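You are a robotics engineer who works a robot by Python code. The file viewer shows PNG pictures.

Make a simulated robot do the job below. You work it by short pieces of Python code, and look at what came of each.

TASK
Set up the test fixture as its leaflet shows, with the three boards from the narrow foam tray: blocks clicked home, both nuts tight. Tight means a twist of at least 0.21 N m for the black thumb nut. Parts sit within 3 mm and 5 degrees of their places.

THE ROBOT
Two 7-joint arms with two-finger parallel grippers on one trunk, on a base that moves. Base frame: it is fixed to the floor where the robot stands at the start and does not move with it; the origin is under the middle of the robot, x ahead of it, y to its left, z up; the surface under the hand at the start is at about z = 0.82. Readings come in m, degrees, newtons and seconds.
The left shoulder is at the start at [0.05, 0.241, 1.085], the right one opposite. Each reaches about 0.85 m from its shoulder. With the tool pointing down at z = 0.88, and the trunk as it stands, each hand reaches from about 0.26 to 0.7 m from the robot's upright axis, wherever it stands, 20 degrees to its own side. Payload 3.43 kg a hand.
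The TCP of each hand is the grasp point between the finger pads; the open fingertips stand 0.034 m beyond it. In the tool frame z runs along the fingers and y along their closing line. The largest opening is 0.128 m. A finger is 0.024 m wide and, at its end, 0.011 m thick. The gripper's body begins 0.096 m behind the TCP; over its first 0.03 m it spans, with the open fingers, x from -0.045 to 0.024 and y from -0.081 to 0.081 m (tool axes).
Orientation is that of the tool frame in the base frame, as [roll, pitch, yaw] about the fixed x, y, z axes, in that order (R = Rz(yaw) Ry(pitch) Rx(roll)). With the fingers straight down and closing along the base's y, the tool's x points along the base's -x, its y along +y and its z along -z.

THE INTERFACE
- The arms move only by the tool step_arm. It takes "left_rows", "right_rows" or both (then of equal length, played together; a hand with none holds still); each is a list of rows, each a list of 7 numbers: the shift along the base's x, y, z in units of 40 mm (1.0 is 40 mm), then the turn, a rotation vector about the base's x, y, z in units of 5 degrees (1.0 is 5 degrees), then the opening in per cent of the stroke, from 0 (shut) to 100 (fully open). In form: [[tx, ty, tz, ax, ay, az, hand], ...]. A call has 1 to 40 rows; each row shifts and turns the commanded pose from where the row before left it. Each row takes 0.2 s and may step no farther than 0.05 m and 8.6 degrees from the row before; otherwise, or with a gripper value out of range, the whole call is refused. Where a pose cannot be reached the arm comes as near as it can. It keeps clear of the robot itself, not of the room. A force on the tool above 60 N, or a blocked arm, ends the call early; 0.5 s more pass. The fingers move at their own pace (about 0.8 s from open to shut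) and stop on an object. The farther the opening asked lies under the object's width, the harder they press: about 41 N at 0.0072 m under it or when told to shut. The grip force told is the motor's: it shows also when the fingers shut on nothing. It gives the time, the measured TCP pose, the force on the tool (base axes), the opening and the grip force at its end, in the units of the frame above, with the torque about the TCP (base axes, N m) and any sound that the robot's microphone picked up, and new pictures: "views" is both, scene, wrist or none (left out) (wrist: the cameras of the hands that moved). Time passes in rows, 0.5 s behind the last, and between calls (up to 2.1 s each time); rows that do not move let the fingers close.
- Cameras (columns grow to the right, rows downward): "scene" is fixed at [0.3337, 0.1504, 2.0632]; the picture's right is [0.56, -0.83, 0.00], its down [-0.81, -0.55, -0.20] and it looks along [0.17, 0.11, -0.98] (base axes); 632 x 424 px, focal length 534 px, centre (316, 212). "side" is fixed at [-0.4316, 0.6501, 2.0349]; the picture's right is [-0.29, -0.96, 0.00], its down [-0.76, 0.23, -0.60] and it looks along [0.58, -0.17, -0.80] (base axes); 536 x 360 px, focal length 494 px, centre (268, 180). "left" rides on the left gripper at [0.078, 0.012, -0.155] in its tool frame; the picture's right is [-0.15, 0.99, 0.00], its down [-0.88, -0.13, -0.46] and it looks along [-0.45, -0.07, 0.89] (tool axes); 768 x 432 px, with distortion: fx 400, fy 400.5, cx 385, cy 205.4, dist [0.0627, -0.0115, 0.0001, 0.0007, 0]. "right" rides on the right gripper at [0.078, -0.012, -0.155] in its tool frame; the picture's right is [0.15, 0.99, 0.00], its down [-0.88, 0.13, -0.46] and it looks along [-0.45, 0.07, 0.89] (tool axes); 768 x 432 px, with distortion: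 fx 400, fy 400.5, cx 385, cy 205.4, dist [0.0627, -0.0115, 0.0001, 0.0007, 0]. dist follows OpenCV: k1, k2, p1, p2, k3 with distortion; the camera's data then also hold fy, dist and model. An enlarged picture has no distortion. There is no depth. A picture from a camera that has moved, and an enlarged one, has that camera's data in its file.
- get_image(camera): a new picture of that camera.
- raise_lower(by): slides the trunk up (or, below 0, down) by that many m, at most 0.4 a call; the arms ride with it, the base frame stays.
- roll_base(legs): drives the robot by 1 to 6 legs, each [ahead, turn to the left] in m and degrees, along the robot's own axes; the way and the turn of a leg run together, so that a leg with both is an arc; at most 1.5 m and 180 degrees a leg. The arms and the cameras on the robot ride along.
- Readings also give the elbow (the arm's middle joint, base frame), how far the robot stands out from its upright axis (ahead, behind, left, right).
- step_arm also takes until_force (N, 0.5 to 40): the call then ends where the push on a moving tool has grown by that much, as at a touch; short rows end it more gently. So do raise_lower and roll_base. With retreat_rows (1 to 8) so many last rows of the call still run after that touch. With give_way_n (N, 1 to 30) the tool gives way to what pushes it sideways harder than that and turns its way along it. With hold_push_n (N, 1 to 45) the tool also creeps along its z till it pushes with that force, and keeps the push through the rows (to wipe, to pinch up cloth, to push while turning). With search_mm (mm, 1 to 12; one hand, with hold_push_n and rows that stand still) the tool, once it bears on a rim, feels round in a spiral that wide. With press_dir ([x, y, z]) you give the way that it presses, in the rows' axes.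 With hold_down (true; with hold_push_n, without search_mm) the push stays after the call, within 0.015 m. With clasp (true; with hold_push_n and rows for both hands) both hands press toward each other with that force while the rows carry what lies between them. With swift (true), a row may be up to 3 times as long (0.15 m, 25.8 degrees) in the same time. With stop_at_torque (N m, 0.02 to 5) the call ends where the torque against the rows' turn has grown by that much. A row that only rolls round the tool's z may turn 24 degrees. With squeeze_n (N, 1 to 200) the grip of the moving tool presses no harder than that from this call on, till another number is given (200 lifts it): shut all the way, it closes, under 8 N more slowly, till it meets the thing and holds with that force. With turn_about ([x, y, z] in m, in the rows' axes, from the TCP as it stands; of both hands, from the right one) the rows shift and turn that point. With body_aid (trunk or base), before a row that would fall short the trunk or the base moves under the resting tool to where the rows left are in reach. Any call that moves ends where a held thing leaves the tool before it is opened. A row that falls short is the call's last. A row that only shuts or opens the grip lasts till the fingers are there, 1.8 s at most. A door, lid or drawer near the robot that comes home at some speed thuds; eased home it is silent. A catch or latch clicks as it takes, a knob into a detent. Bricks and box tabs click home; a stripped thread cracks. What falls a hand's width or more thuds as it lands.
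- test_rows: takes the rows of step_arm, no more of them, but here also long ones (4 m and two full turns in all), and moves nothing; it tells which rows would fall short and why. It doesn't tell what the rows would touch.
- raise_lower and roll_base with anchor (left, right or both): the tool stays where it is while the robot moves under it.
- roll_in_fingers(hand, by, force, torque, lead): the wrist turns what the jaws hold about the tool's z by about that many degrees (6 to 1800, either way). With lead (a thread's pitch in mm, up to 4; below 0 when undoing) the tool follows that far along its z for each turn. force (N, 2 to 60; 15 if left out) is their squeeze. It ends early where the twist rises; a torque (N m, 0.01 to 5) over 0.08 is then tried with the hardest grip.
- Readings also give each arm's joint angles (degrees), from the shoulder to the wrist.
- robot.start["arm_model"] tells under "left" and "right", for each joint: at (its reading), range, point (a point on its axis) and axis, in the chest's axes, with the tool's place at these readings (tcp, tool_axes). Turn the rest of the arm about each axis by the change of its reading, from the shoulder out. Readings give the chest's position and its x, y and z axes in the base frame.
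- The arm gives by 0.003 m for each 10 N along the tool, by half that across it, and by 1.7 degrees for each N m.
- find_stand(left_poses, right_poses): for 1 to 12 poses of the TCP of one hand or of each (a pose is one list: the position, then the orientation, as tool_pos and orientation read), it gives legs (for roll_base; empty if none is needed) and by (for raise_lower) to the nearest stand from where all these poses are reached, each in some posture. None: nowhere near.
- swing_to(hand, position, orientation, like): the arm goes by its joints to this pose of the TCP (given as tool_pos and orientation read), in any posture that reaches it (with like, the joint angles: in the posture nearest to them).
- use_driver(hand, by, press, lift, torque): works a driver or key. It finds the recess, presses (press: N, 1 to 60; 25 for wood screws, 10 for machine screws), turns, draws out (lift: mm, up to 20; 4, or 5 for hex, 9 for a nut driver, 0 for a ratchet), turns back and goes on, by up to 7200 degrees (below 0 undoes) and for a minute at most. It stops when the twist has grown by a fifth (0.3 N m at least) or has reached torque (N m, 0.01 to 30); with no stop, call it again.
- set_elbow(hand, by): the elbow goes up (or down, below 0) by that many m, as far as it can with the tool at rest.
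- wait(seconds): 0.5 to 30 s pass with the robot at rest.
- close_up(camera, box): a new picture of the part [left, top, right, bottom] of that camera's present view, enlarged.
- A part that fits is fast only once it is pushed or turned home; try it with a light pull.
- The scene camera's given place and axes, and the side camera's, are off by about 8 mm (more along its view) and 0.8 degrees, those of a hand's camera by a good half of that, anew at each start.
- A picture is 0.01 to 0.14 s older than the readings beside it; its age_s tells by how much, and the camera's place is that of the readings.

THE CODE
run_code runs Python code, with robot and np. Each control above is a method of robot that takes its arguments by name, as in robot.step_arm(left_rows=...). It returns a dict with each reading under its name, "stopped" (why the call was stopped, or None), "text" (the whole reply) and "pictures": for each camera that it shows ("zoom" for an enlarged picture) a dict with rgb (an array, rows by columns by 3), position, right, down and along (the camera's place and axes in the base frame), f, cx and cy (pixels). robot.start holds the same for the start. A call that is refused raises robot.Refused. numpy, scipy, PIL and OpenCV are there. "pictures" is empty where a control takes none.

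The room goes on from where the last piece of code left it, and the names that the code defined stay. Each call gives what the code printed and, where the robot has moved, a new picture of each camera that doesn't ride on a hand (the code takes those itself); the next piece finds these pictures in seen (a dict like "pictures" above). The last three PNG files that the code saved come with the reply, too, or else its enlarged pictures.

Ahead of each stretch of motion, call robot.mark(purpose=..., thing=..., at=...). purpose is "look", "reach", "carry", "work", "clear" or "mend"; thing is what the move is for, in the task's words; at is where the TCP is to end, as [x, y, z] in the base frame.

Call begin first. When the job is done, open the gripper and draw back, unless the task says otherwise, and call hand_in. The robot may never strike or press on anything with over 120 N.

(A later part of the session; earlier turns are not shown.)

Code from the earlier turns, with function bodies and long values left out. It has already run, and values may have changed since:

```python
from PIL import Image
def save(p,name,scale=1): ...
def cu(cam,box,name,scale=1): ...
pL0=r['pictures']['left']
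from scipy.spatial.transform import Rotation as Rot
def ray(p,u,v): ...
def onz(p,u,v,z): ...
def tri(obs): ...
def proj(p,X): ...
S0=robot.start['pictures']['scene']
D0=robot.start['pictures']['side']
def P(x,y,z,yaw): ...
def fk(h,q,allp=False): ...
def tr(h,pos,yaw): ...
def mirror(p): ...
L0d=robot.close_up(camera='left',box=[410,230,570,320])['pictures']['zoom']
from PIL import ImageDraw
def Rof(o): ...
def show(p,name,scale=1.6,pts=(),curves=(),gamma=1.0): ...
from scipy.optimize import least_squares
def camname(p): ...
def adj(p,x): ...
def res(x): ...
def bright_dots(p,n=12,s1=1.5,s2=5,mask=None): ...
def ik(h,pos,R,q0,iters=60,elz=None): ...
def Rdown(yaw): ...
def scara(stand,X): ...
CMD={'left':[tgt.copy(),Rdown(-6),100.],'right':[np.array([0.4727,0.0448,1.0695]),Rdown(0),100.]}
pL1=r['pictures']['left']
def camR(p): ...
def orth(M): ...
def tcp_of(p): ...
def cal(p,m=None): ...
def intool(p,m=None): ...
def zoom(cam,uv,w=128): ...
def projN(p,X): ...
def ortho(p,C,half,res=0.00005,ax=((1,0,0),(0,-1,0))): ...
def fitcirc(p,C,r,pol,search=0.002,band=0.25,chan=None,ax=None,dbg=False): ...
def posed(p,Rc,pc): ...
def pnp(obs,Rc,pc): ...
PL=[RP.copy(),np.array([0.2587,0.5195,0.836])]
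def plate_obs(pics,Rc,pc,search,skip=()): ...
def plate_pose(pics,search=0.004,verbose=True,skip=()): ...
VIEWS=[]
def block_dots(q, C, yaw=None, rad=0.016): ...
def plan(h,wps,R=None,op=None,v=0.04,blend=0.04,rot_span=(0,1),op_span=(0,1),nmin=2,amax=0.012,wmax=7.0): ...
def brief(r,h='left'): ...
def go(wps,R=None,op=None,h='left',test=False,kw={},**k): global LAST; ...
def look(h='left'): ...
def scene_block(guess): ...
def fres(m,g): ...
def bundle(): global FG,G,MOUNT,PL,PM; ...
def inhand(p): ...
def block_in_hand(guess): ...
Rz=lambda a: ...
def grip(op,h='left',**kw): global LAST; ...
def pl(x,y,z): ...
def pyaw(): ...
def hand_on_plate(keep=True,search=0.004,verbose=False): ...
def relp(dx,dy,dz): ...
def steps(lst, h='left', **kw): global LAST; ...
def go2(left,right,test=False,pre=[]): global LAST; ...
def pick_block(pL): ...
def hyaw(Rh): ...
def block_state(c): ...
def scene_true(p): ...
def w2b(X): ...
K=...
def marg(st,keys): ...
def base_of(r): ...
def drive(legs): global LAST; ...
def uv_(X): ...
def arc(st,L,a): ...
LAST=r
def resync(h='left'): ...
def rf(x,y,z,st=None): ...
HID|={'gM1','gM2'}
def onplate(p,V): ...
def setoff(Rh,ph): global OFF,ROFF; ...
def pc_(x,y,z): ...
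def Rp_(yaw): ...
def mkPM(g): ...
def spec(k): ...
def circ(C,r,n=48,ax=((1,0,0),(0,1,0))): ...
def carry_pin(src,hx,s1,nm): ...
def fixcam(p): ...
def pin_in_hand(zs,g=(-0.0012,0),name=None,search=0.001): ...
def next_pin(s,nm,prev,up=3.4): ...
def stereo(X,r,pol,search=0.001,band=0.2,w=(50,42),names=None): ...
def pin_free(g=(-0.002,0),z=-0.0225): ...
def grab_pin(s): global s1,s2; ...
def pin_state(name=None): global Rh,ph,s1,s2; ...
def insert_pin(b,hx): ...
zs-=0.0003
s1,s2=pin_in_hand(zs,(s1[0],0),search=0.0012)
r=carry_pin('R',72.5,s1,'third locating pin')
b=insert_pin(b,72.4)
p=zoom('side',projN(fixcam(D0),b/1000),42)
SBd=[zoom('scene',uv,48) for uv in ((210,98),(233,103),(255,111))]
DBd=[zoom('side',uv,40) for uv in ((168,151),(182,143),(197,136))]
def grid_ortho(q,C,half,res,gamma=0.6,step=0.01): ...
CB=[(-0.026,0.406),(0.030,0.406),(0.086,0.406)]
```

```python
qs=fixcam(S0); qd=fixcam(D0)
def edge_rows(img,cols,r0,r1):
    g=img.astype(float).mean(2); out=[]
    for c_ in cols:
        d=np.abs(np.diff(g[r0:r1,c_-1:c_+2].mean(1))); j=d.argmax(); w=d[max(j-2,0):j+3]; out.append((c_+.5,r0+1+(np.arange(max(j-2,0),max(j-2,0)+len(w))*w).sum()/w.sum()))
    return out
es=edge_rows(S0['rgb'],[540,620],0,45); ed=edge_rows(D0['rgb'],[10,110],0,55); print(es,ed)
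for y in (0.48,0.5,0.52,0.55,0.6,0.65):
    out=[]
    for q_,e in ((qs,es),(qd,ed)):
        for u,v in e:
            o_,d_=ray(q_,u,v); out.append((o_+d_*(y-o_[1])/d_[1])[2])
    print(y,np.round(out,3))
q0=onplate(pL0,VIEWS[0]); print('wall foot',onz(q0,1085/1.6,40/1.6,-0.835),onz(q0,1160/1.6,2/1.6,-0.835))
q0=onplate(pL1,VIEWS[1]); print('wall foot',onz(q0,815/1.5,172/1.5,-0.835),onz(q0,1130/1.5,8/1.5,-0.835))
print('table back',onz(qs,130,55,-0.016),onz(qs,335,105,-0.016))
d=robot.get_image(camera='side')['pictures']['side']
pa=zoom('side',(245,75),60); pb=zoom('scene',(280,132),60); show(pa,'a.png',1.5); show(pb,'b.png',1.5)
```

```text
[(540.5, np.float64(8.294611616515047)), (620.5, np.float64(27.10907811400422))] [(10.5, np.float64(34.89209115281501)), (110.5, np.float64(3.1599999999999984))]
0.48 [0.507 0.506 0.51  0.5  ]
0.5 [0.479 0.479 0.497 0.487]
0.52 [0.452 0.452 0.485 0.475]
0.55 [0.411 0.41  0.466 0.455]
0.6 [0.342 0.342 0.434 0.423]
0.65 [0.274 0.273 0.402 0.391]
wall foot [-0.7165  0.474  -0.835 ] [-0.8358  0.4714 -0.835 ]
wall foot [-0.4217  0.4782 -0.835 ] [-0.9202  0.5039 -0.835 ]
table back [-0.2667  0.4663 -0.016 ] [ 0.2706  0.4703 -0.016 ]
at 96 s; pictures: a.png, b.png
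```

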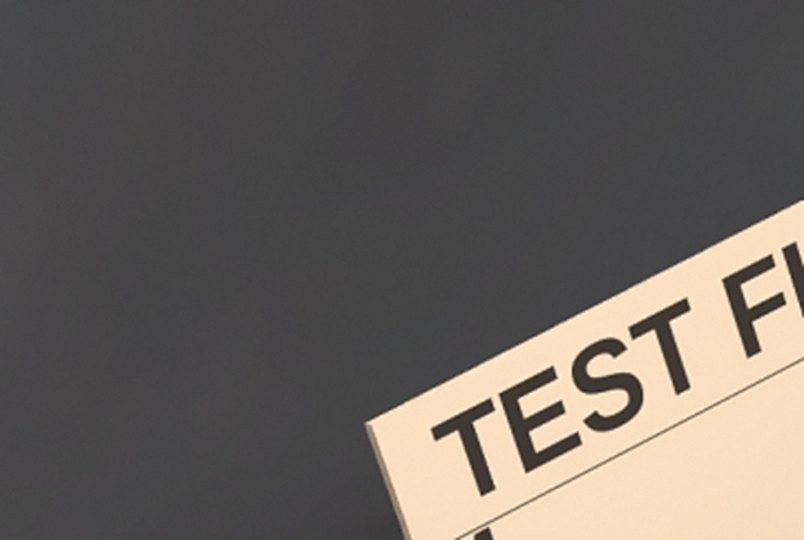

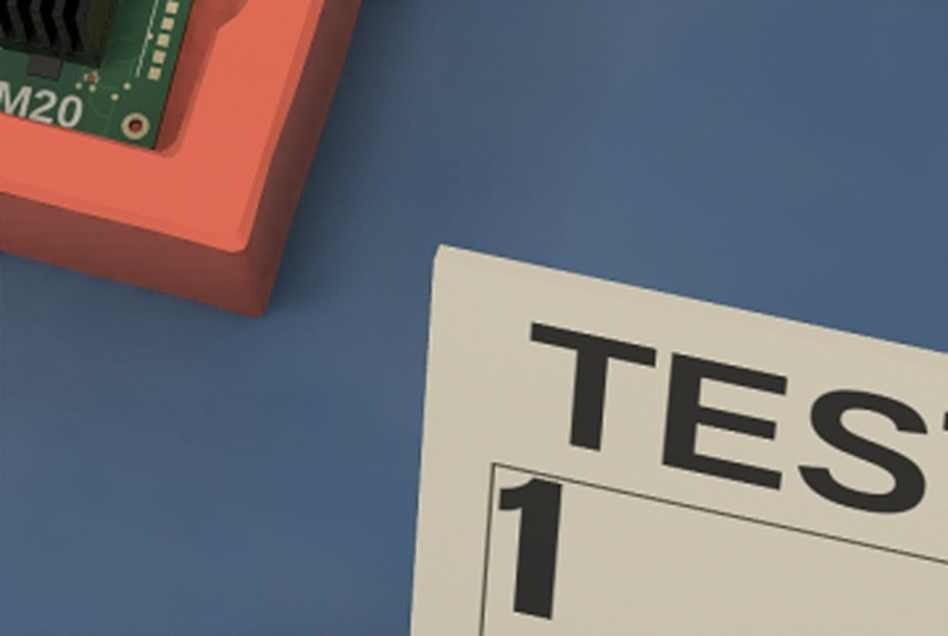

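```python
print('leaflet corner',tri([(fixcam(pa),367/1.5,424/1.5),(fixcam(pb),438/1.5,246/1.5)]))
robot.mark(purpose='clear',thing='third locating pin',at=list(map(float,CMD['left'][0])))
r=steps([(0,0,1.8,0,16),(0,0,0,0,16)])
robot.mark(purpose='reach',thing='first board',at=list(map(float,pl(-27.4,400,42))))
here=CMD['left'][0]
r=go([here+[0,0,0.04],pc_(10,250,92)],R=Rp_(1.0),rot_span=(0.2,1),blend=0.014,v=0.035,amax=0.01)
def drive_anchor(legs):
    global LAST
    r=robot.roll_base(legs=legs,anchor='left'); LAST=r; brief(r); print(base_of(r))
    CMD['right'][0]=np.array(r['right_tool_pos']); CMD['right'][1]=Rof(r['right_orientation']); return r
if r:
    r=drive_anchor([[0.0655,-18]])
    pL=look(); save(pL,'a.png',1.5)
    st=base_of(LAST); print(' '.join('%s %.3f/%d'%(k,*scara(st,v)) for k,v in K.items()))
```

```text
leaflet corner (array([0.1982, 0.2874, 0.2479]), [np.float64(5.521948367688018e-06), np.float64(5.521948367651518e-06)])
t 96.6 stopped None pos [0.2991, 0.4548, 0.8709] [179.8, 0.0, -176.3] F [-0.1, -0.3, 0.1] T [0.01, 0.01, 0.01] w 0.0204 gf 0.0 q [86.3, 76.1, -81.2, 126.5, 92.2, -94.7, 39.0] chest [0.0442, 0.0538, 1.0858]
{"left joints allow a turn about the tool's z of": [210.0, -130.0], 'stops so far': 1}
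t 99.4 stopped None pos [0.5048, 0.5889, 0.928] [-179.8, 0.2, -160.7] F [0.2, 0.3, -0.2] T [0.03, 0.02, -0.02] w 0.0204 gf 0.0 q [95.6, 43.0, -83.7, 54.9, 87.7, -100.5, 16.1] chest [0.0448, 0.0544, 1.0816]
{"left joints allow a turn about the tool's z of": [180.0, -150.0], 'stops so far': 1}
t 102.9 stopped None pos [0.5017, 0.5886, 0.9266] [-179.8, 0.0, -160.4] F [-0.1, -0.5, -0.5] T [0.02, 0.0, 0.02] w 0.0204 gf 0.0 q [94.1, 88.9, -79.8, 93.4, 91.1, -104.2, 27.0] chest [0.109, 0.0604, 1.0835]
{'stops so far': 1}
[ 0.1072  0.0639 -2.5   ]
tcp [0.5032 0.588  0.9261] [-179.7594   -0.0296 -160.548 ] err mm [ 1.6  -1.68 -1.56] [-0.24 -0.05 -0.19]
sL 0.287/141 sM 0.239/137 sR 0.198/128 kM 0.234/139 pL 0.336/141 pR 0.186/115 bL 0.598/56 bM 0.584/55 bR 0.564/56 bar 0.553/81 n2 0.571/85 n1 0.402/137 B3 0.713/-54 hR 0.204/123 barP 0.243/137
at 103 s; pictures: scene, side, a.png
```

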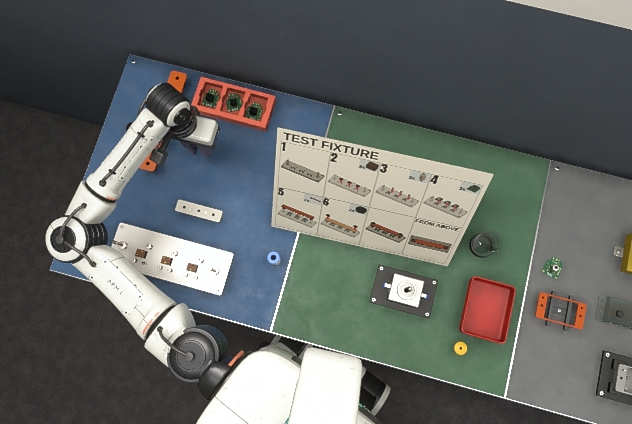

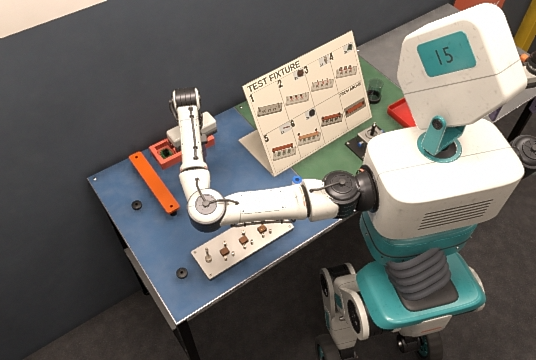

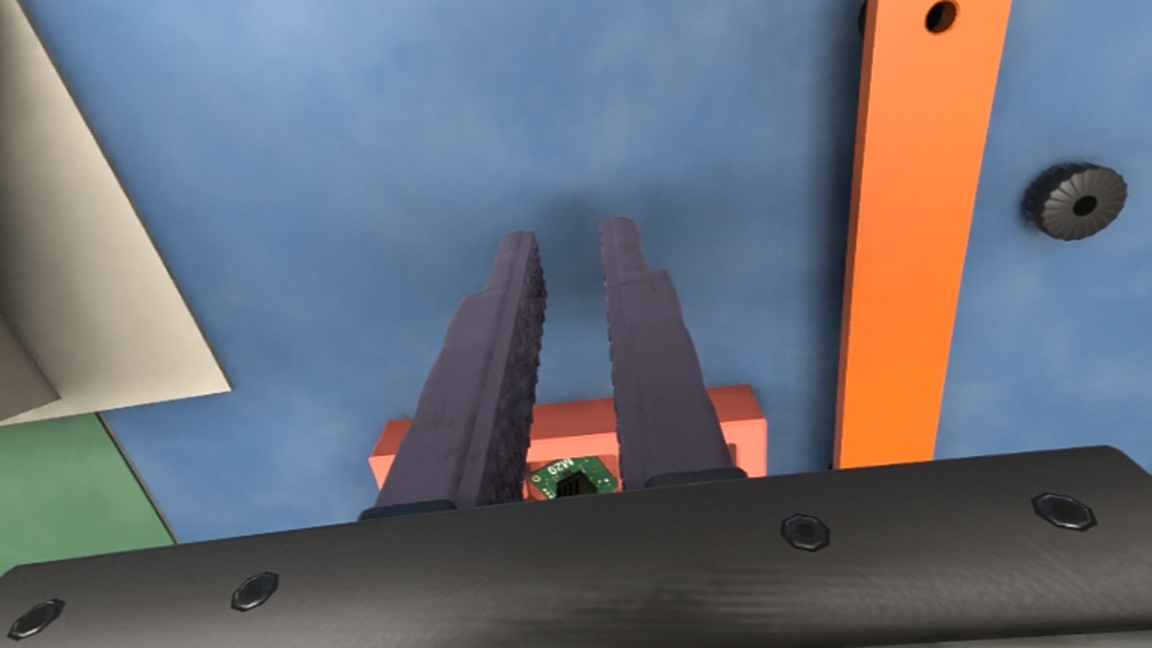

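```python
for i in range(3): stereo(np.array([-0.0515+0.062*i,0.0135,0.016]),0.0057,-1,0.0005,0.1)
p=cu('side',[190,200,300,282],'b.png',2.2)
pL=resync(); OFF=np.zeros(3)
def chain(wp):
    pp,R0_=CMD['left'][0],CMD['left'][1]; rows=[]
    for w,y in wp:
        w=pl(*w); R1=Rdown(pyaw()+y); rows.append([*map(float,(w-pp)/.04),*map(float,Rot.from_matrix(R1@R0_.T).as_rotvec(degrees=True)/5),16]); pp,R0_=w,R1
    print(robot.test_rows(left_rows=rows)['text'])
chain([((-27.4,400,80),1),((-27.4,400,42),1),((-27.4,400,75),1),((-62,60,80),0),((-62,0,80),0),((-62,0,62),0),((-62,0,82),0),((30,404,80),25),((30,404,42),25),((30,404,75),25),((0,60,80),0),((0,-2,80),0),((2,-2,60),0),((0,0,82),0),((85,395,80),3),((85,395,42),3)])
r=go([pc_(-27.2,400,78),pc_(-27.2,400,58)],R=Rp_(1.0),blend=0.014,v=0.03,amax=0.008)
```

```text
scene [-51.18  13.77  16.  ] r 5.58 inl 0.79
side [-51.57  13.45  16.  ] r 5.56 inl 0.62
stereo [-51.4111  13.7965  15.3447]
scene [10.52 13.59 16.  ] r 5.59 inl 1.00
side [10.11 13.29 16.  ] r 5.58 inl 0.64
stereo [10.3147 13.6304 15.3423]
scene [72.79 13.73 16.  ] r 5.58 inl 0.97
tcp [0.5032 0.588  0.9261] [-179.7594   -0.0296 -160.548 ] err mm [ 1.6  -1.68 -1.56] [-0.24 -0.05 -0.19]
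every row is in reach
t 105.3 stopped None pos [0.6336, 0.6737, 0.8939] [-179.8, -0.1, -160.4] F [-1.1, 0.5, -0.4] T [0.0, 0.02, 0.02] w 0.0204 gf 0.1 q [92.0, 57.8, -79.2, 33.3, 80.3, -97.7, -2.8] chest [0.109, 0.0604, 1.0835]
{"left joints allow a turn about the tool's z of": [170.0, -170.0], 'stops so far': 1}
at 105 s; pictures: scene, side, b.png
```

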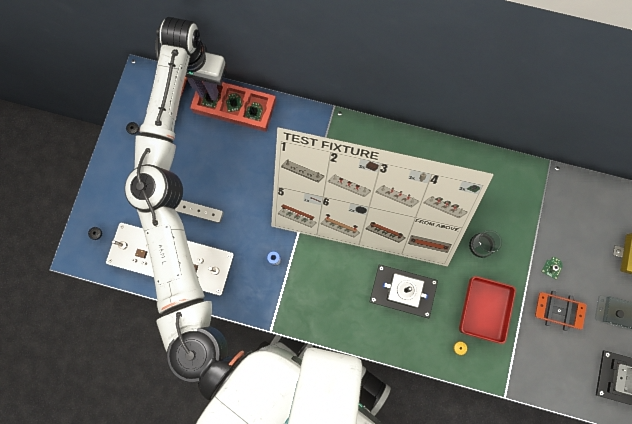

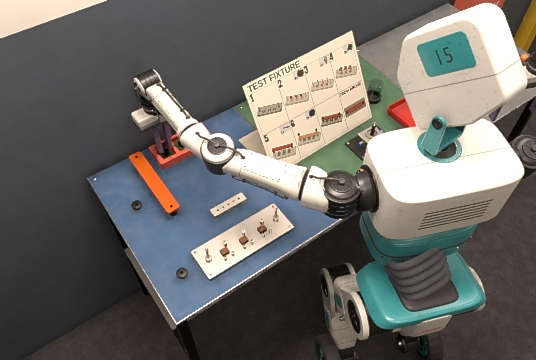

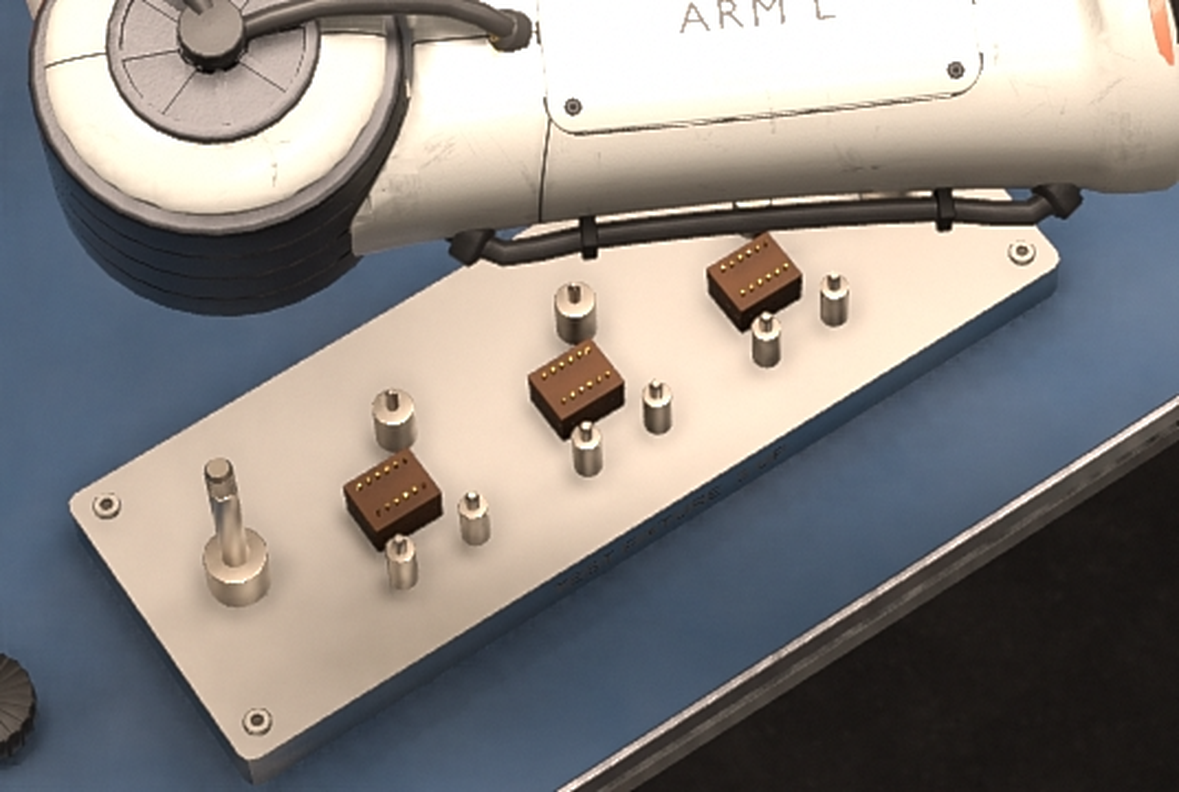

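```python
pL=look(); save(pL,'a.png',1.5); TL1=pL
TB1=zoom('left',(383,150),170); show(TB1,'b.png',1.6,gamma=0.6)
TS1=zoom('scene',(207,92),56); show(TS1,'c.png',1.9,gamma=0.6)
TX1={k:zoom('left',uv,144) for k,uv in {'M':(275,165),'R':(190,165),'bar':(560,190),'L':(383,130)}.items()}
```

```text
tcp [0.6338 0.6713 0.894 ] [-179.764    -0.0178 -160.5648] err mm [ 1.49 -0.77  0.86] [-0.23 -0.06 -0.21]
at 105 s; pictures: a.png, b.png, c.png
```

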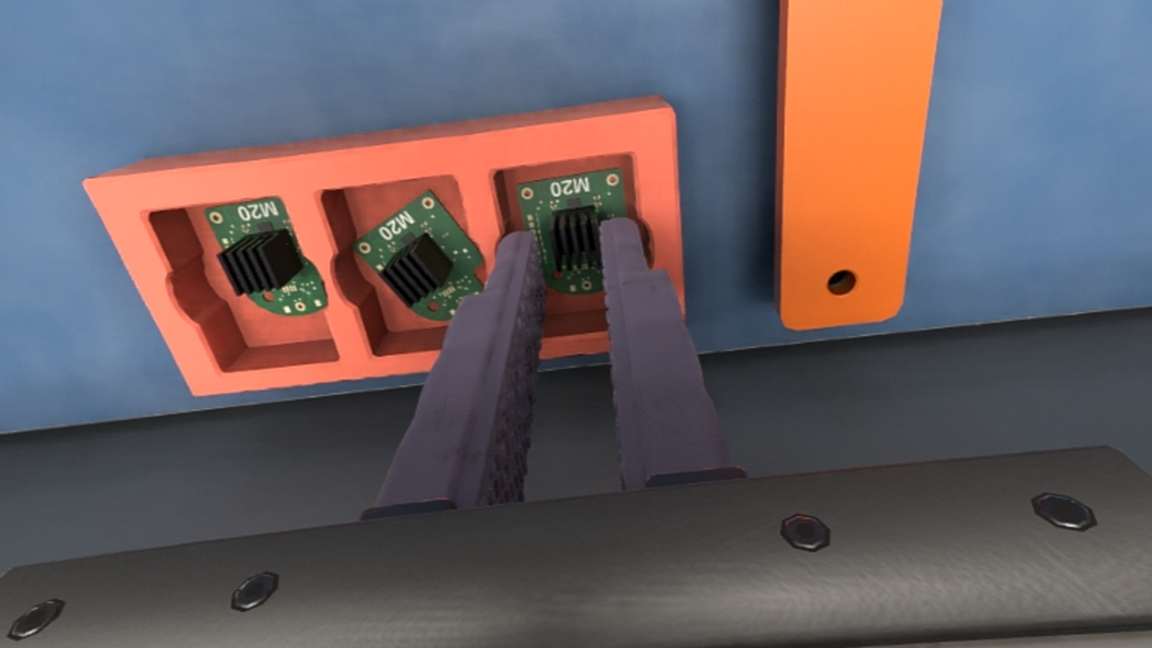

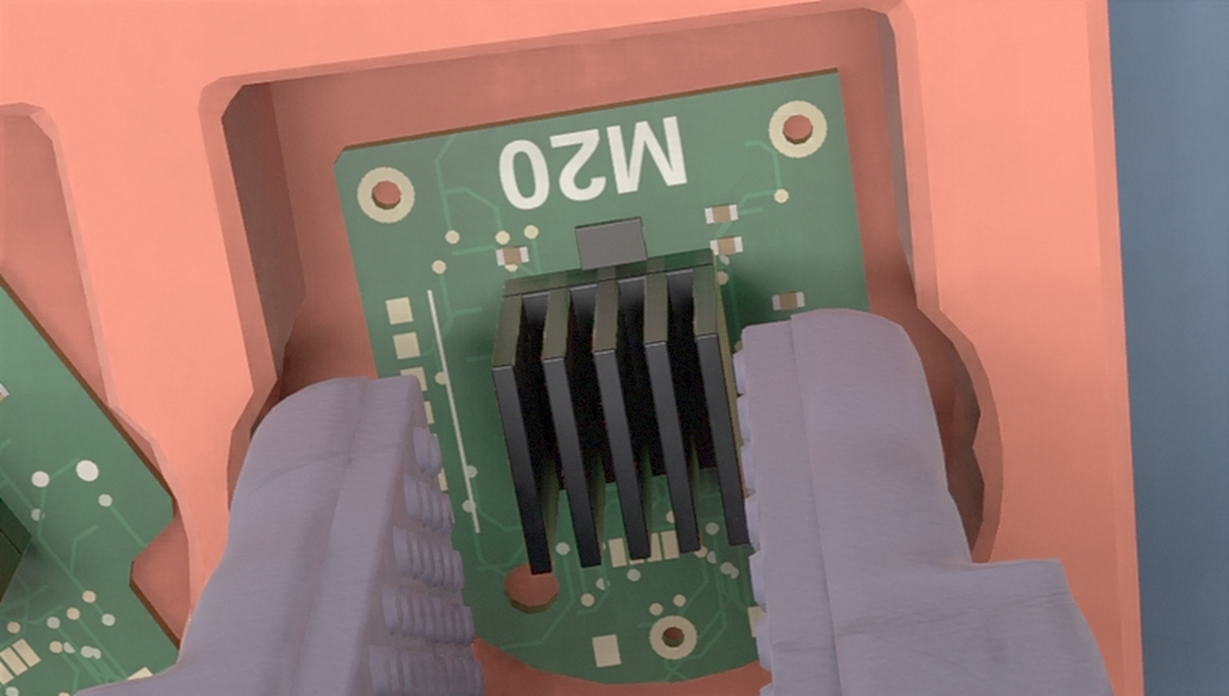

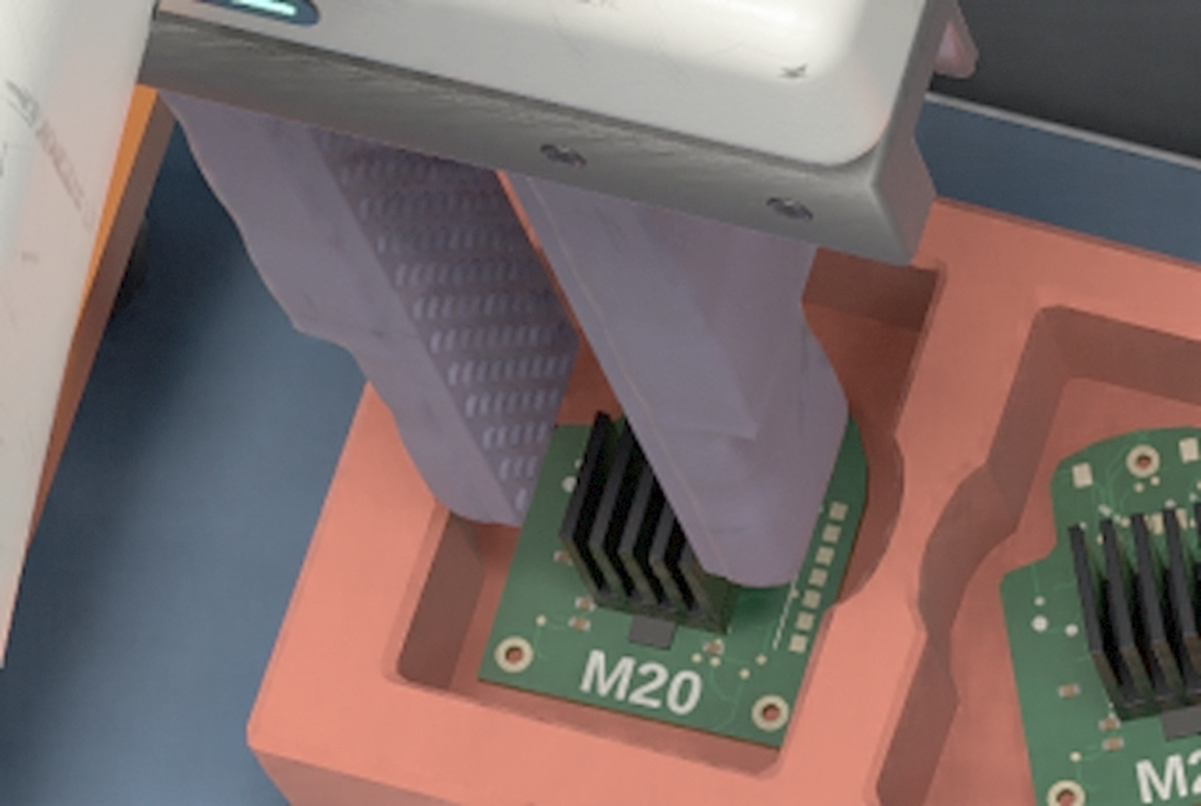

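```python
ZB=-0.0036
gch=lambda im: im[...,1]
RING0=np.array([[-15.5,0],[15.5,0],[0,39.3]])/1000
BG={'L':(-27.1,384.2,1.3),'M':(38.5,390.2,25),'R':(86,378.6,2.7)}
RINGW={}
for (k,g),p in zip(BG.items(),SBd):
    q=fixcam(p)
    for i,x in enumerate(RING0):
        X=np.array([g[0],g[1],0])/1000+Rz(g[2])@[*x,ZB]; f=fitcirc(q,X,0.00212,-1,search=0.0015,chan=gch)
        if f and f['inl']>0.8: RINGW[k,i]=f['X']; print(k,i,np.round(f['X']*1000,2),round(f['r']*1000,2),f['inl'])
def tray_pose(pics,keys):
    c_=cal(pics[0]); Rc=PL[0].T@camR(c_); pc=PL[0].T@(c_['position']-PL[1]); R0_,p0_=Rc,pc
    for s_ in (0.003,0.0005):
        ob=[]
        for key,X in RINGW.items():
            if key[0] not in keys: continue
            for p in pics:
                f=fitcirc(posed(p,Rc,pc),X,0.00212,-1,search=s_,chan=gch)
                if f and f['inl']>0.8 and abs(f['r']-0.00212)<0.0002: ob.append((p,f['uv'],X)); break
        def ff(x):
            R=Rot.from_rotvec(x[3:]).as_matrix()@R0_
            return np.r_[np.concatenate([(projN(posed(p,R,p0_+x[:3]),X)-uv)/0.5 for p,uv,X in ob]),np.degrees(x[3:])/0.08,x[:3]/0.003]
        s=least_squares(ff,np.zeros(6),x_scale=0.001); Rc=Rot.from_rotvec(s.x[3:]).as_matrix()@R0_; pc=p0_+s.x[:3]
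    q=inhand(pics[0]); Rh=Rc@camR(q).T; ph=pc-Rh@q['position']
    print(len(ob),'rings, max px %.2f'%(np.abs(s.fun[:-6]).max()*.5),'hand',np.round(ph*1000,2),np.round(hyaw(Rh),2),'shift',np.round(s.x[:3]*1000,2)); return Rc,pc,Rh,ph
Rc1,pc1,Rh,ph=tray_pose([TB1]+list(TX1.values()),'LMR')
q=posed(TB1,Rc1,pc1)
rg=[fitcirc(q,RINGW['L',i],0.00212,-1,search=0.0005,chan=gch)['X'] for i in range(3)]
m=(rg[0]+rg[1])/2; e1=(rg[1]-rg[0])/np.linalg.norm(rg[1]-rg[0]); RB=np.array([e1,np.cross([0,0,1],e1),[0,0,1]]).T
loc=lambda X:np.round(RB.T@(X-m)*1000,2)
print('rings',[loc(x) for x in rg],'yaw',np.degrees(np.arctan2(e1[1],e1[0])))
f=fitcirc(q,m+RB@[0.0106,0.033,0],0.0022,-1,search=0.0005,chan=lambda im:im[...,0]-im[...,1]); print('big hole',loc(f['X']),f['r'],f['inl'])
print('edge top',[loc(onz(q,u/1.6,v/1.6,ZB)) for u,v in ((837,72),(344,151),(334,165))])
ob=[((494,367),(1,-1,1)),((716,333),(-1,-1,1)),((531,575),(1,1,1)),((505,282),(1,-1,0)),((712,249),(-1,-1,0))]
qs=fixcam(TS1); obs2=[((559,541),(-1,-1,1)),((597,411),(-1,1,1)),((725,634),(1,-1,0))]
hs=lambda x,sx,sy,k: m+RB@[x[0]+sx*x[2],x[1]+sy*x[2],k*x[3]]
s=least_squares(lambda x:np.concatenate([projN(q,hs(x,*k))-np.array(uv)/1.6 for uv,k in ob]+[projN(qs,hs(x,*k))-np.array(uv)/1.9 for uv,k in obs2]),[0,.017,.008,.021],x_scale=.001); print('sink',s.x*1000,np.round(s.fun,1)); HS=s.x
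print('sink top centre',hs(HS,0,0,1)*1000,'in hand',Rh.T@(hs(HS,0,0,1)-ph)*1000)
Image.fromarray(np.hstack([grid_ortho(q,[-0.026,0.398,0.014],0.036,0.00011,0.8,0.005),grid_ortho(fixcam(SBd[0]),[-0.026,0.398,0.014],0.036,0.00011,0.8,0.005)])).save('a.png')
qq=inhand(TB1); show(TB1,'b.png',1.6,gamma=0.6,curves=[projN(qq,np.array([[-.012,sg*(0.0102+a),-.034] for a in (0,.011)]+[[.012,sg*(0.0102+a),-.034] for a in (.011,0)]+[[-.012,sg*.0102,-.034]])) for sg in (1,-1)])
```

```text
L 0 [-42.78 383.93  -3.6 ] 2.12 1.0
L 1 [-11.81 384.77  -3.6 ] 2.11 1.0
L 2 [-28.35 423.72  -3.6 ] 1.88 0.9861111111111112
M 0 [ 24.46 383.65  -3.6 ] 2.1 1.0
M 2 [ 20.83 425.82  -3.6 ] 1.87 1.0
R 0 [ 70.49 378.09  -3.6 ] 2.09 0.8194444444444444
R 1 [101.45 379.43  -3.6 ] 2.11 1.0
R 2 [ 84.21 418.09  -3.6 ] 1.88 0.9027777777777778
4 rings, max px 0.38 hand [-26.68 400.92  58.26] [-0.02 -0.2   0.8 ] shift [-0.59 -0.25 -0.59]
rings [array([-15.49,  -0.  ,   0.  ]), array([15.49, -0.  ,  0.  ]), array([ 0.02, 39.31,  0.  ])] yaw 1.5761570196930843
big hole [10.39 32.9   0.  ] 0.0019501378488163722 0.5416666666666666
edge top [array([-18.91,  -3.74,   0.  ]), array([17.9 , -3.78,  0.  ]), array([18.85, -2.87,  0.  ])]
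sink [-0.0065 15.9269  7.9299 19.3061] [-1.2  0.5  0.7 -0.   1.  -0.7  0.2 -0.3  0.4 -0.   0.6 -1.5  0.7  0.6
  1.   1. ]
sink top centre [-27.7257 400.2745  15.7061] in hand [ -0.6144   1.2071 -42.5512]
at 105 s; pictures: a.png, b.png
```

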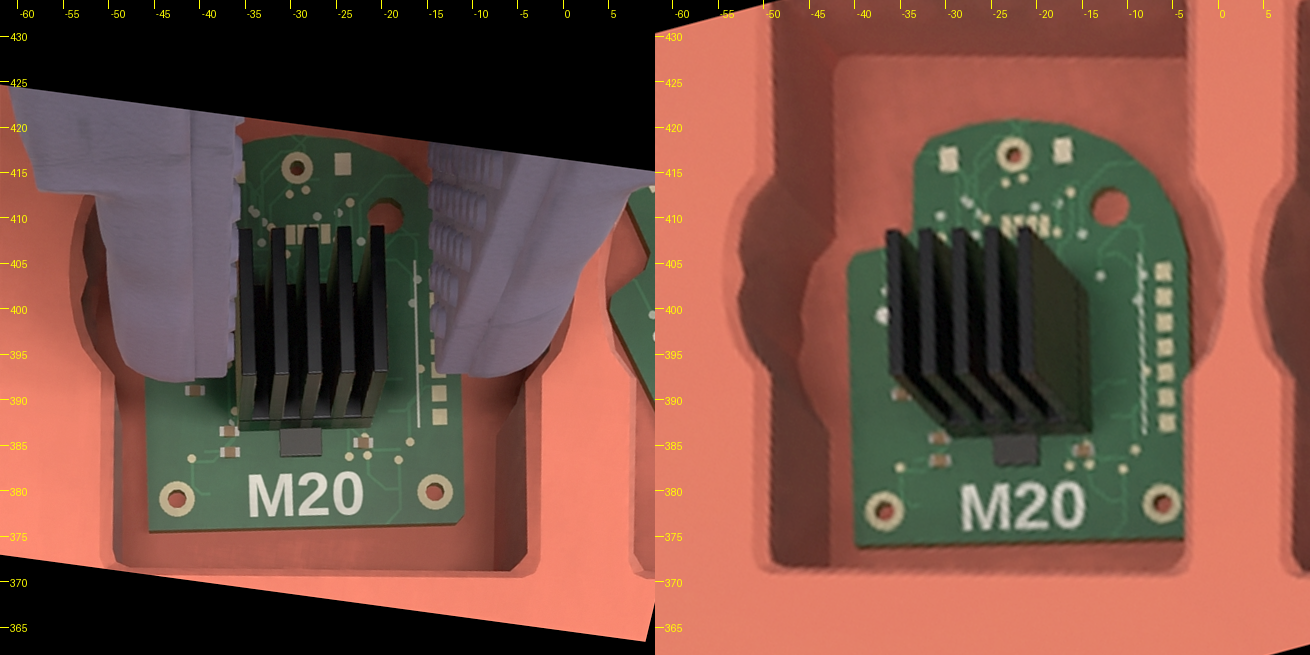

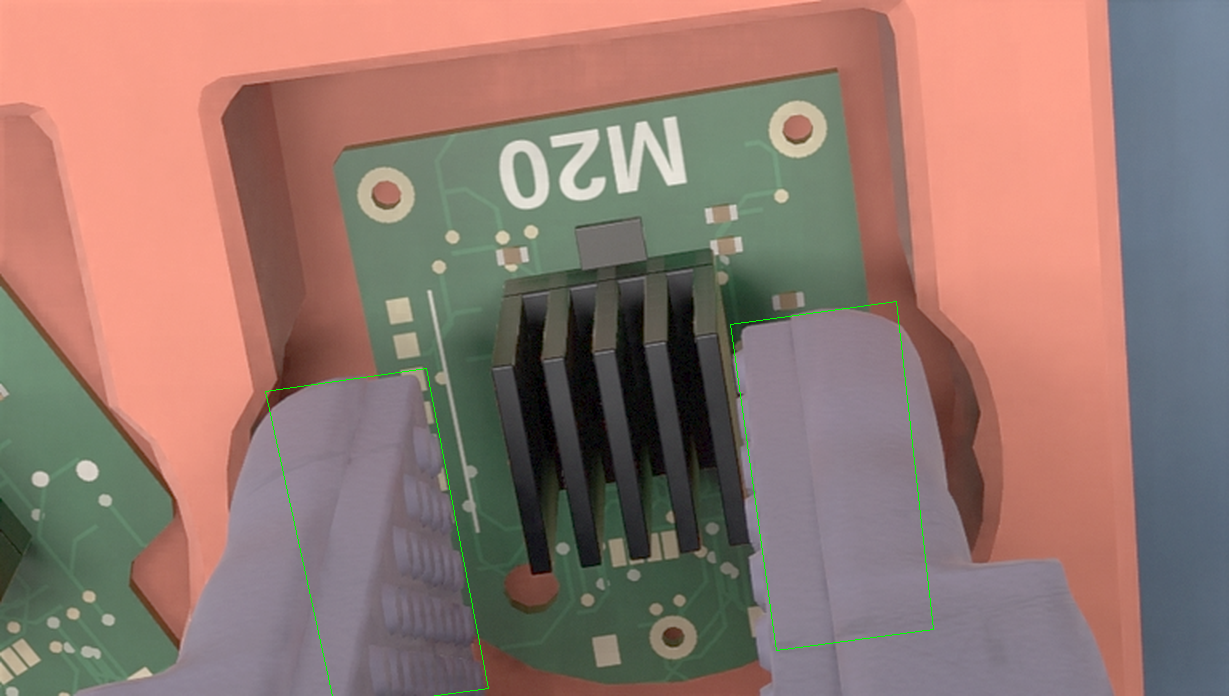

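```python
for k in list(RINGW):
    if k[1]==2: RINGW.pop(k)
r=steps([(0.25,-0.3,-3.5,0.2),(0,0,-4,0.1)]+[(0,0,-3,0)]*4,until_force=4)
TB2=zoom('left',(383,150),170); show(TB2,'b.png',1.6,gamma=0.6)
TX2={k:zoom('left',uv,144) for k,uv in {'M':(275,170),'R':(170,175)}.items()}
Rc1,pc1,Rh,ph=tray_pose([TB2]+list(TX2.values()),'LMR')
TS2=zoom('scene',(207,92),56); show(TS2,'c.png',1.9,gamma=0.6)
```

```text
t 106.8 stopped None pos [0.6334, 0.6715, 0.8739] [-179.8, -0.1, -160.0] F [0.6, -0.1, -0.5] T [-0.01, 0.03, 0.02] w 0.0204 gf 0.1 q [89.1, 58.4, -78.6, 34.3, 81.1, -95.7, -1.7] chest [0.1091, 0.0605, 1.0835]
{"left joints allow a turn about the tool's z of": [170.0, -170.0], 'stops so far': 1}
4 rings, max px 0.28 hand [-26.64 400.97  38.99] [-0.08 -0.14  1.32] shift [-0.45 -1.11  0.35]
at 107 s; pictures: scene, side, b.png, c.png
```

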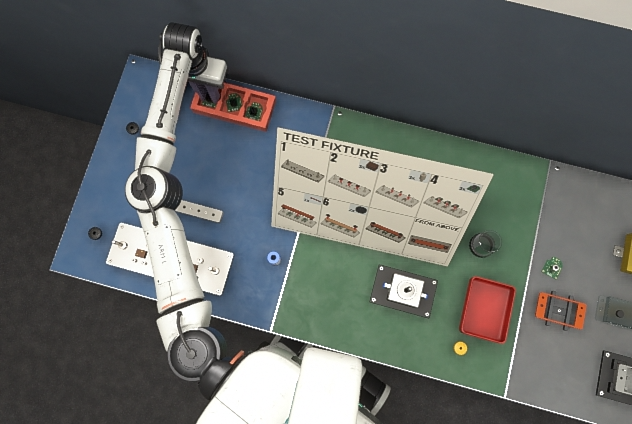

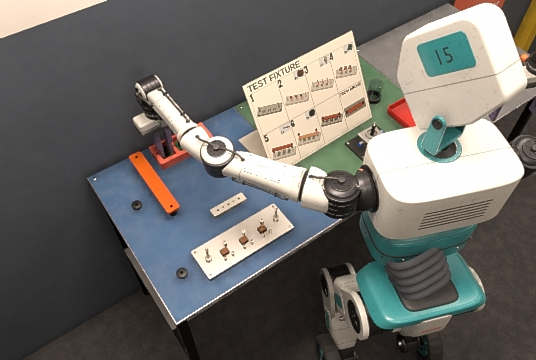

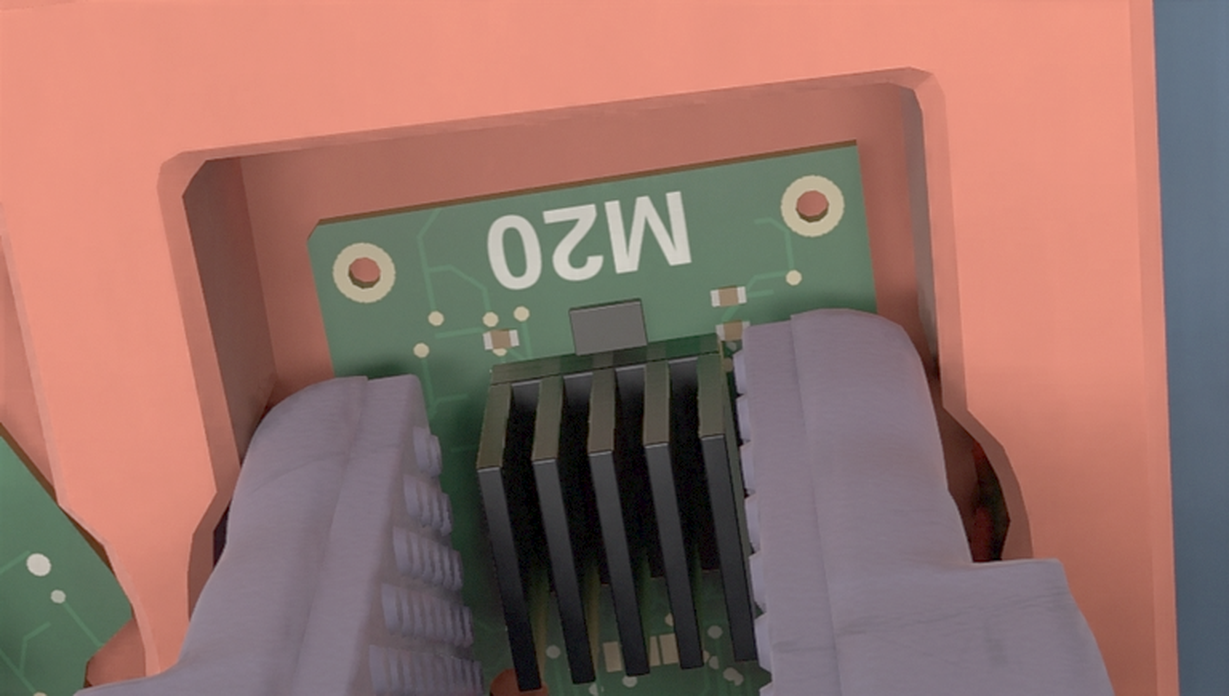

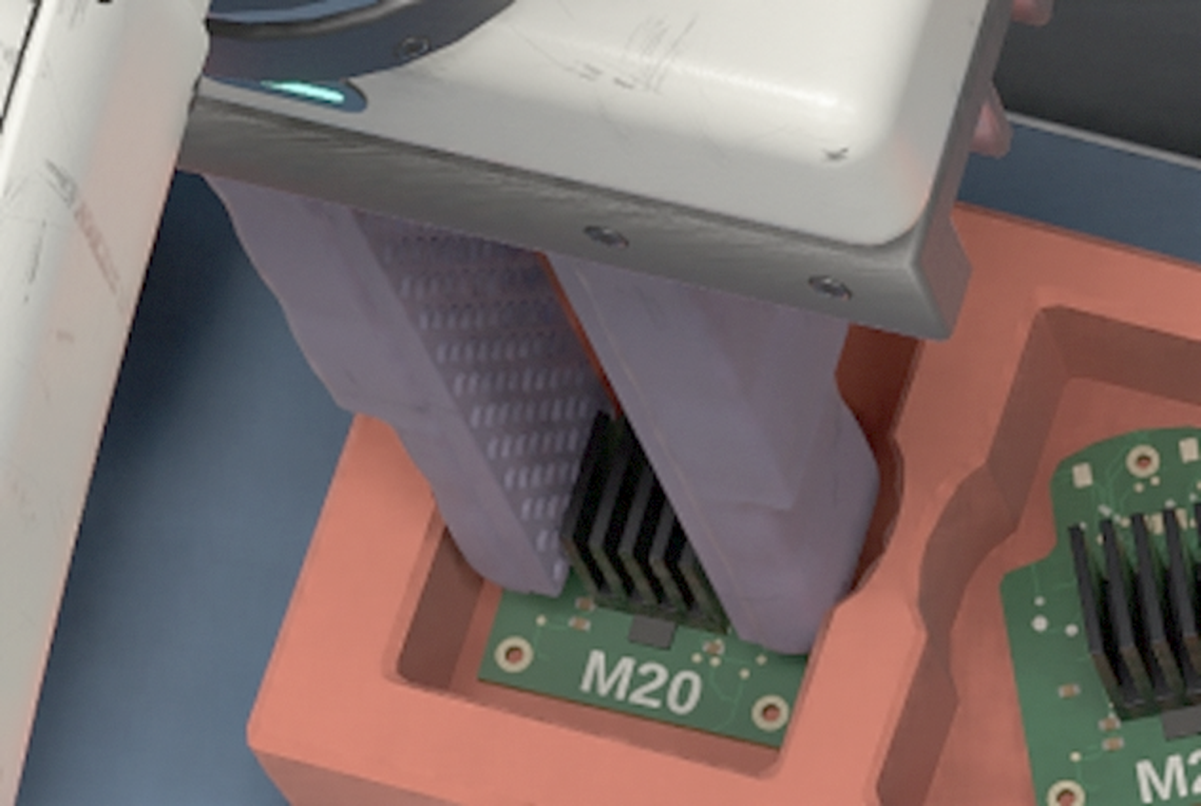

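```python
BR=[(np.array([-15.5,0,0])/1000,0.00212),(np.array([15.5,0,0])/1000,0.00212),(np.array([0,39.33,0])/1000,0.00189)]
BHOLE=np.array([10.48,33.0,0])/1000
def board_in_hand(Rb,pb,name=None,search=0.002):
    q0=inhand(pL0); pics=[zoom('left',projN(q0,pb),128),zoom('left',projN(q0,pb+Rb@[0,0.033,0]),128)]; ob=[]
    for (X,r_),p in zip(BR,(pics[0],pics[0],pics[1])):
        f=fitcirc(inhand(p),pb+Rb@X,r_,-1,search=search,chan=gch); assert f['inl']>0.7,f; ob.append((inhand(p),f['uv'],X))
    y0=np.arctan2(Rb[1,0],Rb[0,0])
    mk=lambda x:Rot.from_rotvec([x[3],x[4],0]).as_matrix()@Rot.from_euler('z',y0+x[5]).as_matrix()
    s=least_squares(lambda x:np.r_[np.concatenate([(projN(q,pb+x[:3]+mk(x)@X)-uv)/0.15 for q,uv,X in ob]),np.degrees(x[3:5])/0.5],np.zeros(6),x_scale=0.001)
    Rb,pb=mk(s.x),pb+s.x[:3]
    print('board in hand',np.round(pb*1000,2),'tilt',np.round(np.degrees(s.x[3:5]),2),'yaw %.2f'%(np.degrees(y0+s.x[5])+90),'res %.2f'%np.abs(s.fun).max())
    if name:
        p=zoom('left',projN(q0,pb+Rb@[0,0.016,0]),220); q=inhand(p)
        top=np.array([[HS[0]+sx*HS[2],HS[1]+sy*HS[2],HS[3]] for sx,sy in ((1,1),(1,-1),(-1,-1),(-1,1),(1,1))])
        show(p,name,1.6,gamma=0.6,curves=[projN(q,pb+circ(BHOLE,0.0021)@Rb.T),projN(q,pb+top@Rb.T)])
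    return Rb,pb
r=grip(0,squeeze_n=20); assert 0.013<r['left_width']<0.017
Rb,pb=board_in_hand(Rz(-90),np.array([-0.0166,0,-0.0426]),'a.png')
def carry_board(cx,nm,hole):
    yb=np.degrees(np.arctan2(Rb[1,0],Rb[0,0]))+90
    hp=np.array([hole[0],hole[1],17.6])-Rz(90-yb)@(pb+Rb@BHOLE)*1000; print('hand at place',hp)
    robot.mark(purpose='carry',thing=nm,at=list(map(float,pl(*hp))))
    here=CMD['left'][0]
    return go([here+[0,0,0.044],pc_(hp[0],hp[1]+1,hp[2]+27),pc_(hp[0],hp[1],hp[2]+12.5)],R=Rp_(-yb),rot_span=(0.15,0.85),blend=[0.018,0.02],v=0.035,amax=0.007)
OFF=np.array([0.0012,-0.0005,0.0003])
r=carry_board(-62,'first board',(-51.4,13.8))
```

```text
t 107.6 stopped None pos [0.6334, 0.6714, 0.874] [-179.8, 0.0, -160.0] F [-0.1, -0.2, 0.5] T [0.01, 0.06, 0.04] w 0.0151 gf 17.2 q [89.1, 58.4, -78.6, 34.4, 81.1, -95.7, -1.7] chest [0.1091, 0.0604, 1.0835]
{'left_mean force': [0.17, -0.05, -0.1], 'right_mean force': [-0.09, -0.05, 0.0], "left joints allow a turn about the tool's z of": [170.0, -170.0], 'stops so far': 1}
board in hand [-16.57  -0.15 -42.59] tilt [-0.27 -0.04] yaw 0.15 res 0.53
hand at place [-61.9837  -2.6296  60.1207]
t 111.6 stopped None pos [0.2393, 0.5765, 0.9074] [-179.9, 0.0, -161.5] F [0.5, -0.3, -0.6] T [0.01, 0.01, 0.0] w 0.0151 gf 17.8 q [87.3, 142.4, -76.1, 130.4, 99.8, -97.9, 10.2] chest [0.1091, 0.0605, 1.0837]
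{"left joints allow a turn about the tool's z of": [180.0, -160.0], 'stops so far': 1}
at 112 s; pictures: scene, side, a.png
```

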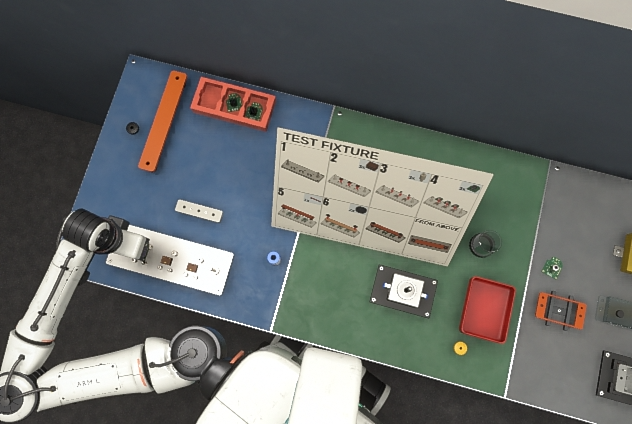

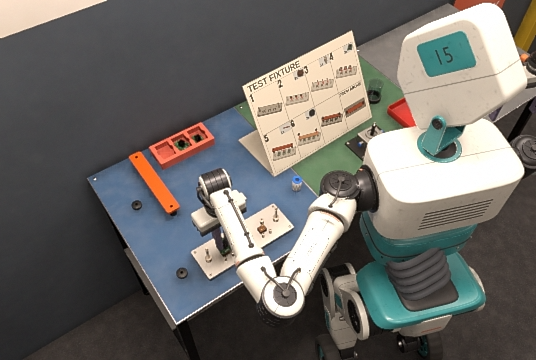

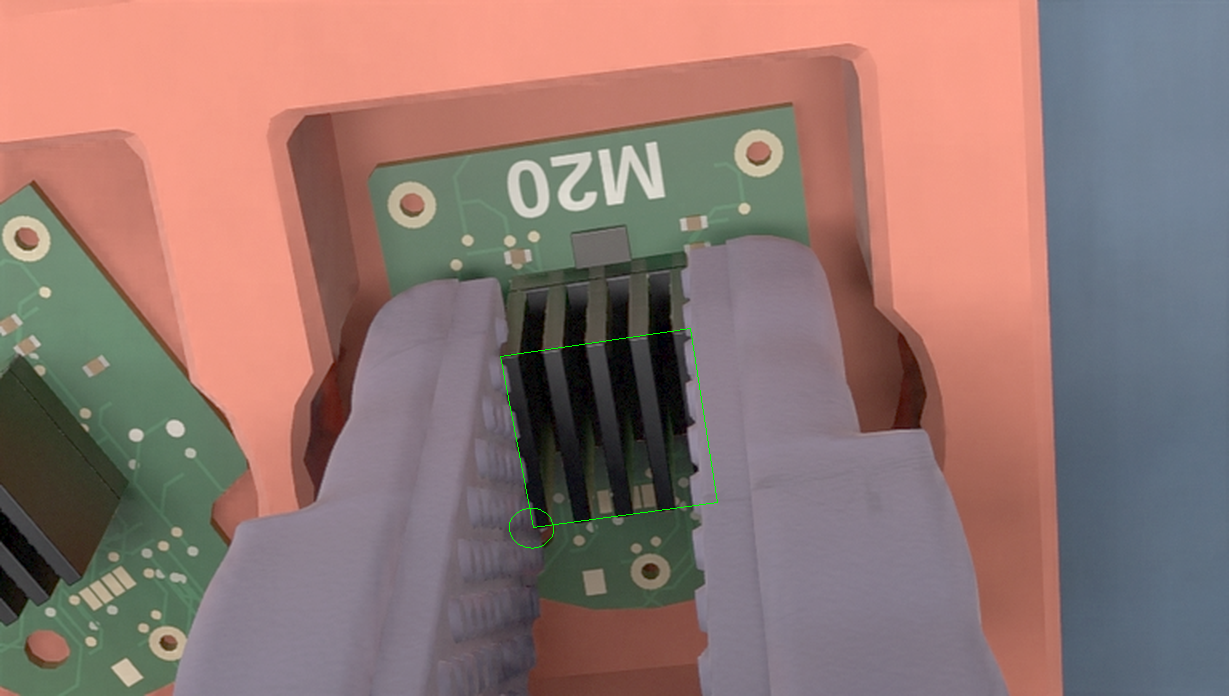

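```python
# the big hole's place on the board, from the middle board's picture
q=posed(TX2['M'],Rc1,pc1); g=BG['M']; X0_=np.array([g[0],g[1],ZB*1000])/1000
rg=[fitcirc(q,X0_+Rz(g[2])@X,r_,-1,search=0.001,chan=gch) for X,r_ in BR]; print([None if f is None else (np.round(f['X']*1000,2),f['inl']) for f in rg])
def board_state(name=None):
    global Rb,pb,Rh,ph
    Rh,ph,pL=hand_on_plate(keep=False); Rb,pb=board_in_hand(Rb,pb,name,search=0.001)
    h_=(ph+Rh@(pb+Rb@BHOLE))*1000; Rw=Rh@Rb; y=np.degrees(np.arctan2(Rw[1,0],Rw[0,0])); ed=[(ph+Rh@(pb+Rb@[x,-0.00376,0]))[1]*1000 for x in (-.012,.012)]
    print('-> hole',np.round(h_,2),'yaw %.2f'%y,'edge y',np.round(ed,2)); return h_,y
h_,y=board_state('a.png')
for k,p_ in zip('LMR',SBd):
    q=fixcam(p_); g=BG[k]; X0_=np.array([g[0],g[1],ZB*1000])/1000
    a0=fitcirc(q,X0_+Rz(g[2])@BR[0][0],BR[0][1],-1,search=0.0015,chan=gch)['X']; a2=fitcirc(q,X0_+Rz(g[2])@BR[2][0],BR[2][1],-1,search=0.0015,chan=gch)['X']
    d=a2-a0; d0=BR[2][0]-BR[0][0]; an=np.degrees(np.arctan2(d[1],d[0])-np.arctan2(d0[1],d0[0])); org=a0-Rz(an)@BR[0][0]
    f=fitcirc(q,org+Rz(an)@BHOLE,0.0021,1,search=0.0005,chan=lambda im:im[...,1]/(im[...,0]+im[...,1]+1)*255)
    print(k,an,org*1000,'hole',Rz(-an)@(f['X']-org)*1000,f['r'],f['inl'],'sink',(org+Rz(an)@[0,HS[1],0])*1000); BG[k]=(org[0]*1000,org[1]*1000,an)
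p=zoom('side',projN(fixcam(D0),np.array([-0.058,-0.003,0.025])),48); show(p,'b.png',2)
```

```text
[(array([ 24.43, 383.63,  -3.6 ]), np.float64(1.0)), (array([ 52.21, 397.39,  -3.6 ]), np.float64(1.0)), None]
tcp [0.2392 0.5773 0.9081] [-179.8612    0.0371 -161.4259] err mm [0.77 0.49 0.59] [-0.12 -0.08  0.09]
10 ['scBL', 'scFL', 'scBR', 'scFR', 'studL', 'tL1', 'tL2', 'tM1', 'tM2', 'tR1'] max px 0.10 hand on plate [-62.55  -2.51  72.55] [-0.01 -0.07 -0.19]
board in hand [-16.52  -0.13 -42.58] tilt [-0.25 -0.05] yaw 0.11 res 0.50
-> hole [-51.89  13.95  30.05] yaw -0.08 edge y [-22.78 -22.81]
L 1.5837089024011684 [-27.2875 384.3556  -3.6   ] hole [10.6771 33.1666  0.    ] 0.0021814646559128016 1.0 sink [-27.7277 400.2764  -3.6   ]
M 26.429836451985455 [ 38.341  390.5466  -3.6   ] hole [10.5784 33.1153  0.    ] 0.0021871562825127285 0.9583333333333334 sink [ 31.2519 404.8088  -3.6   ]
R 2.5896110443052085 [ 85.9719 378.7865  -3.6   ] hole [10.6066 33.1619  0.    ] 0.0021810215482322886 0.9583333333333334 sink [ 85.2523 394.6972  -3.6   ]
at 112 s; pictures: a.png, b.png
```

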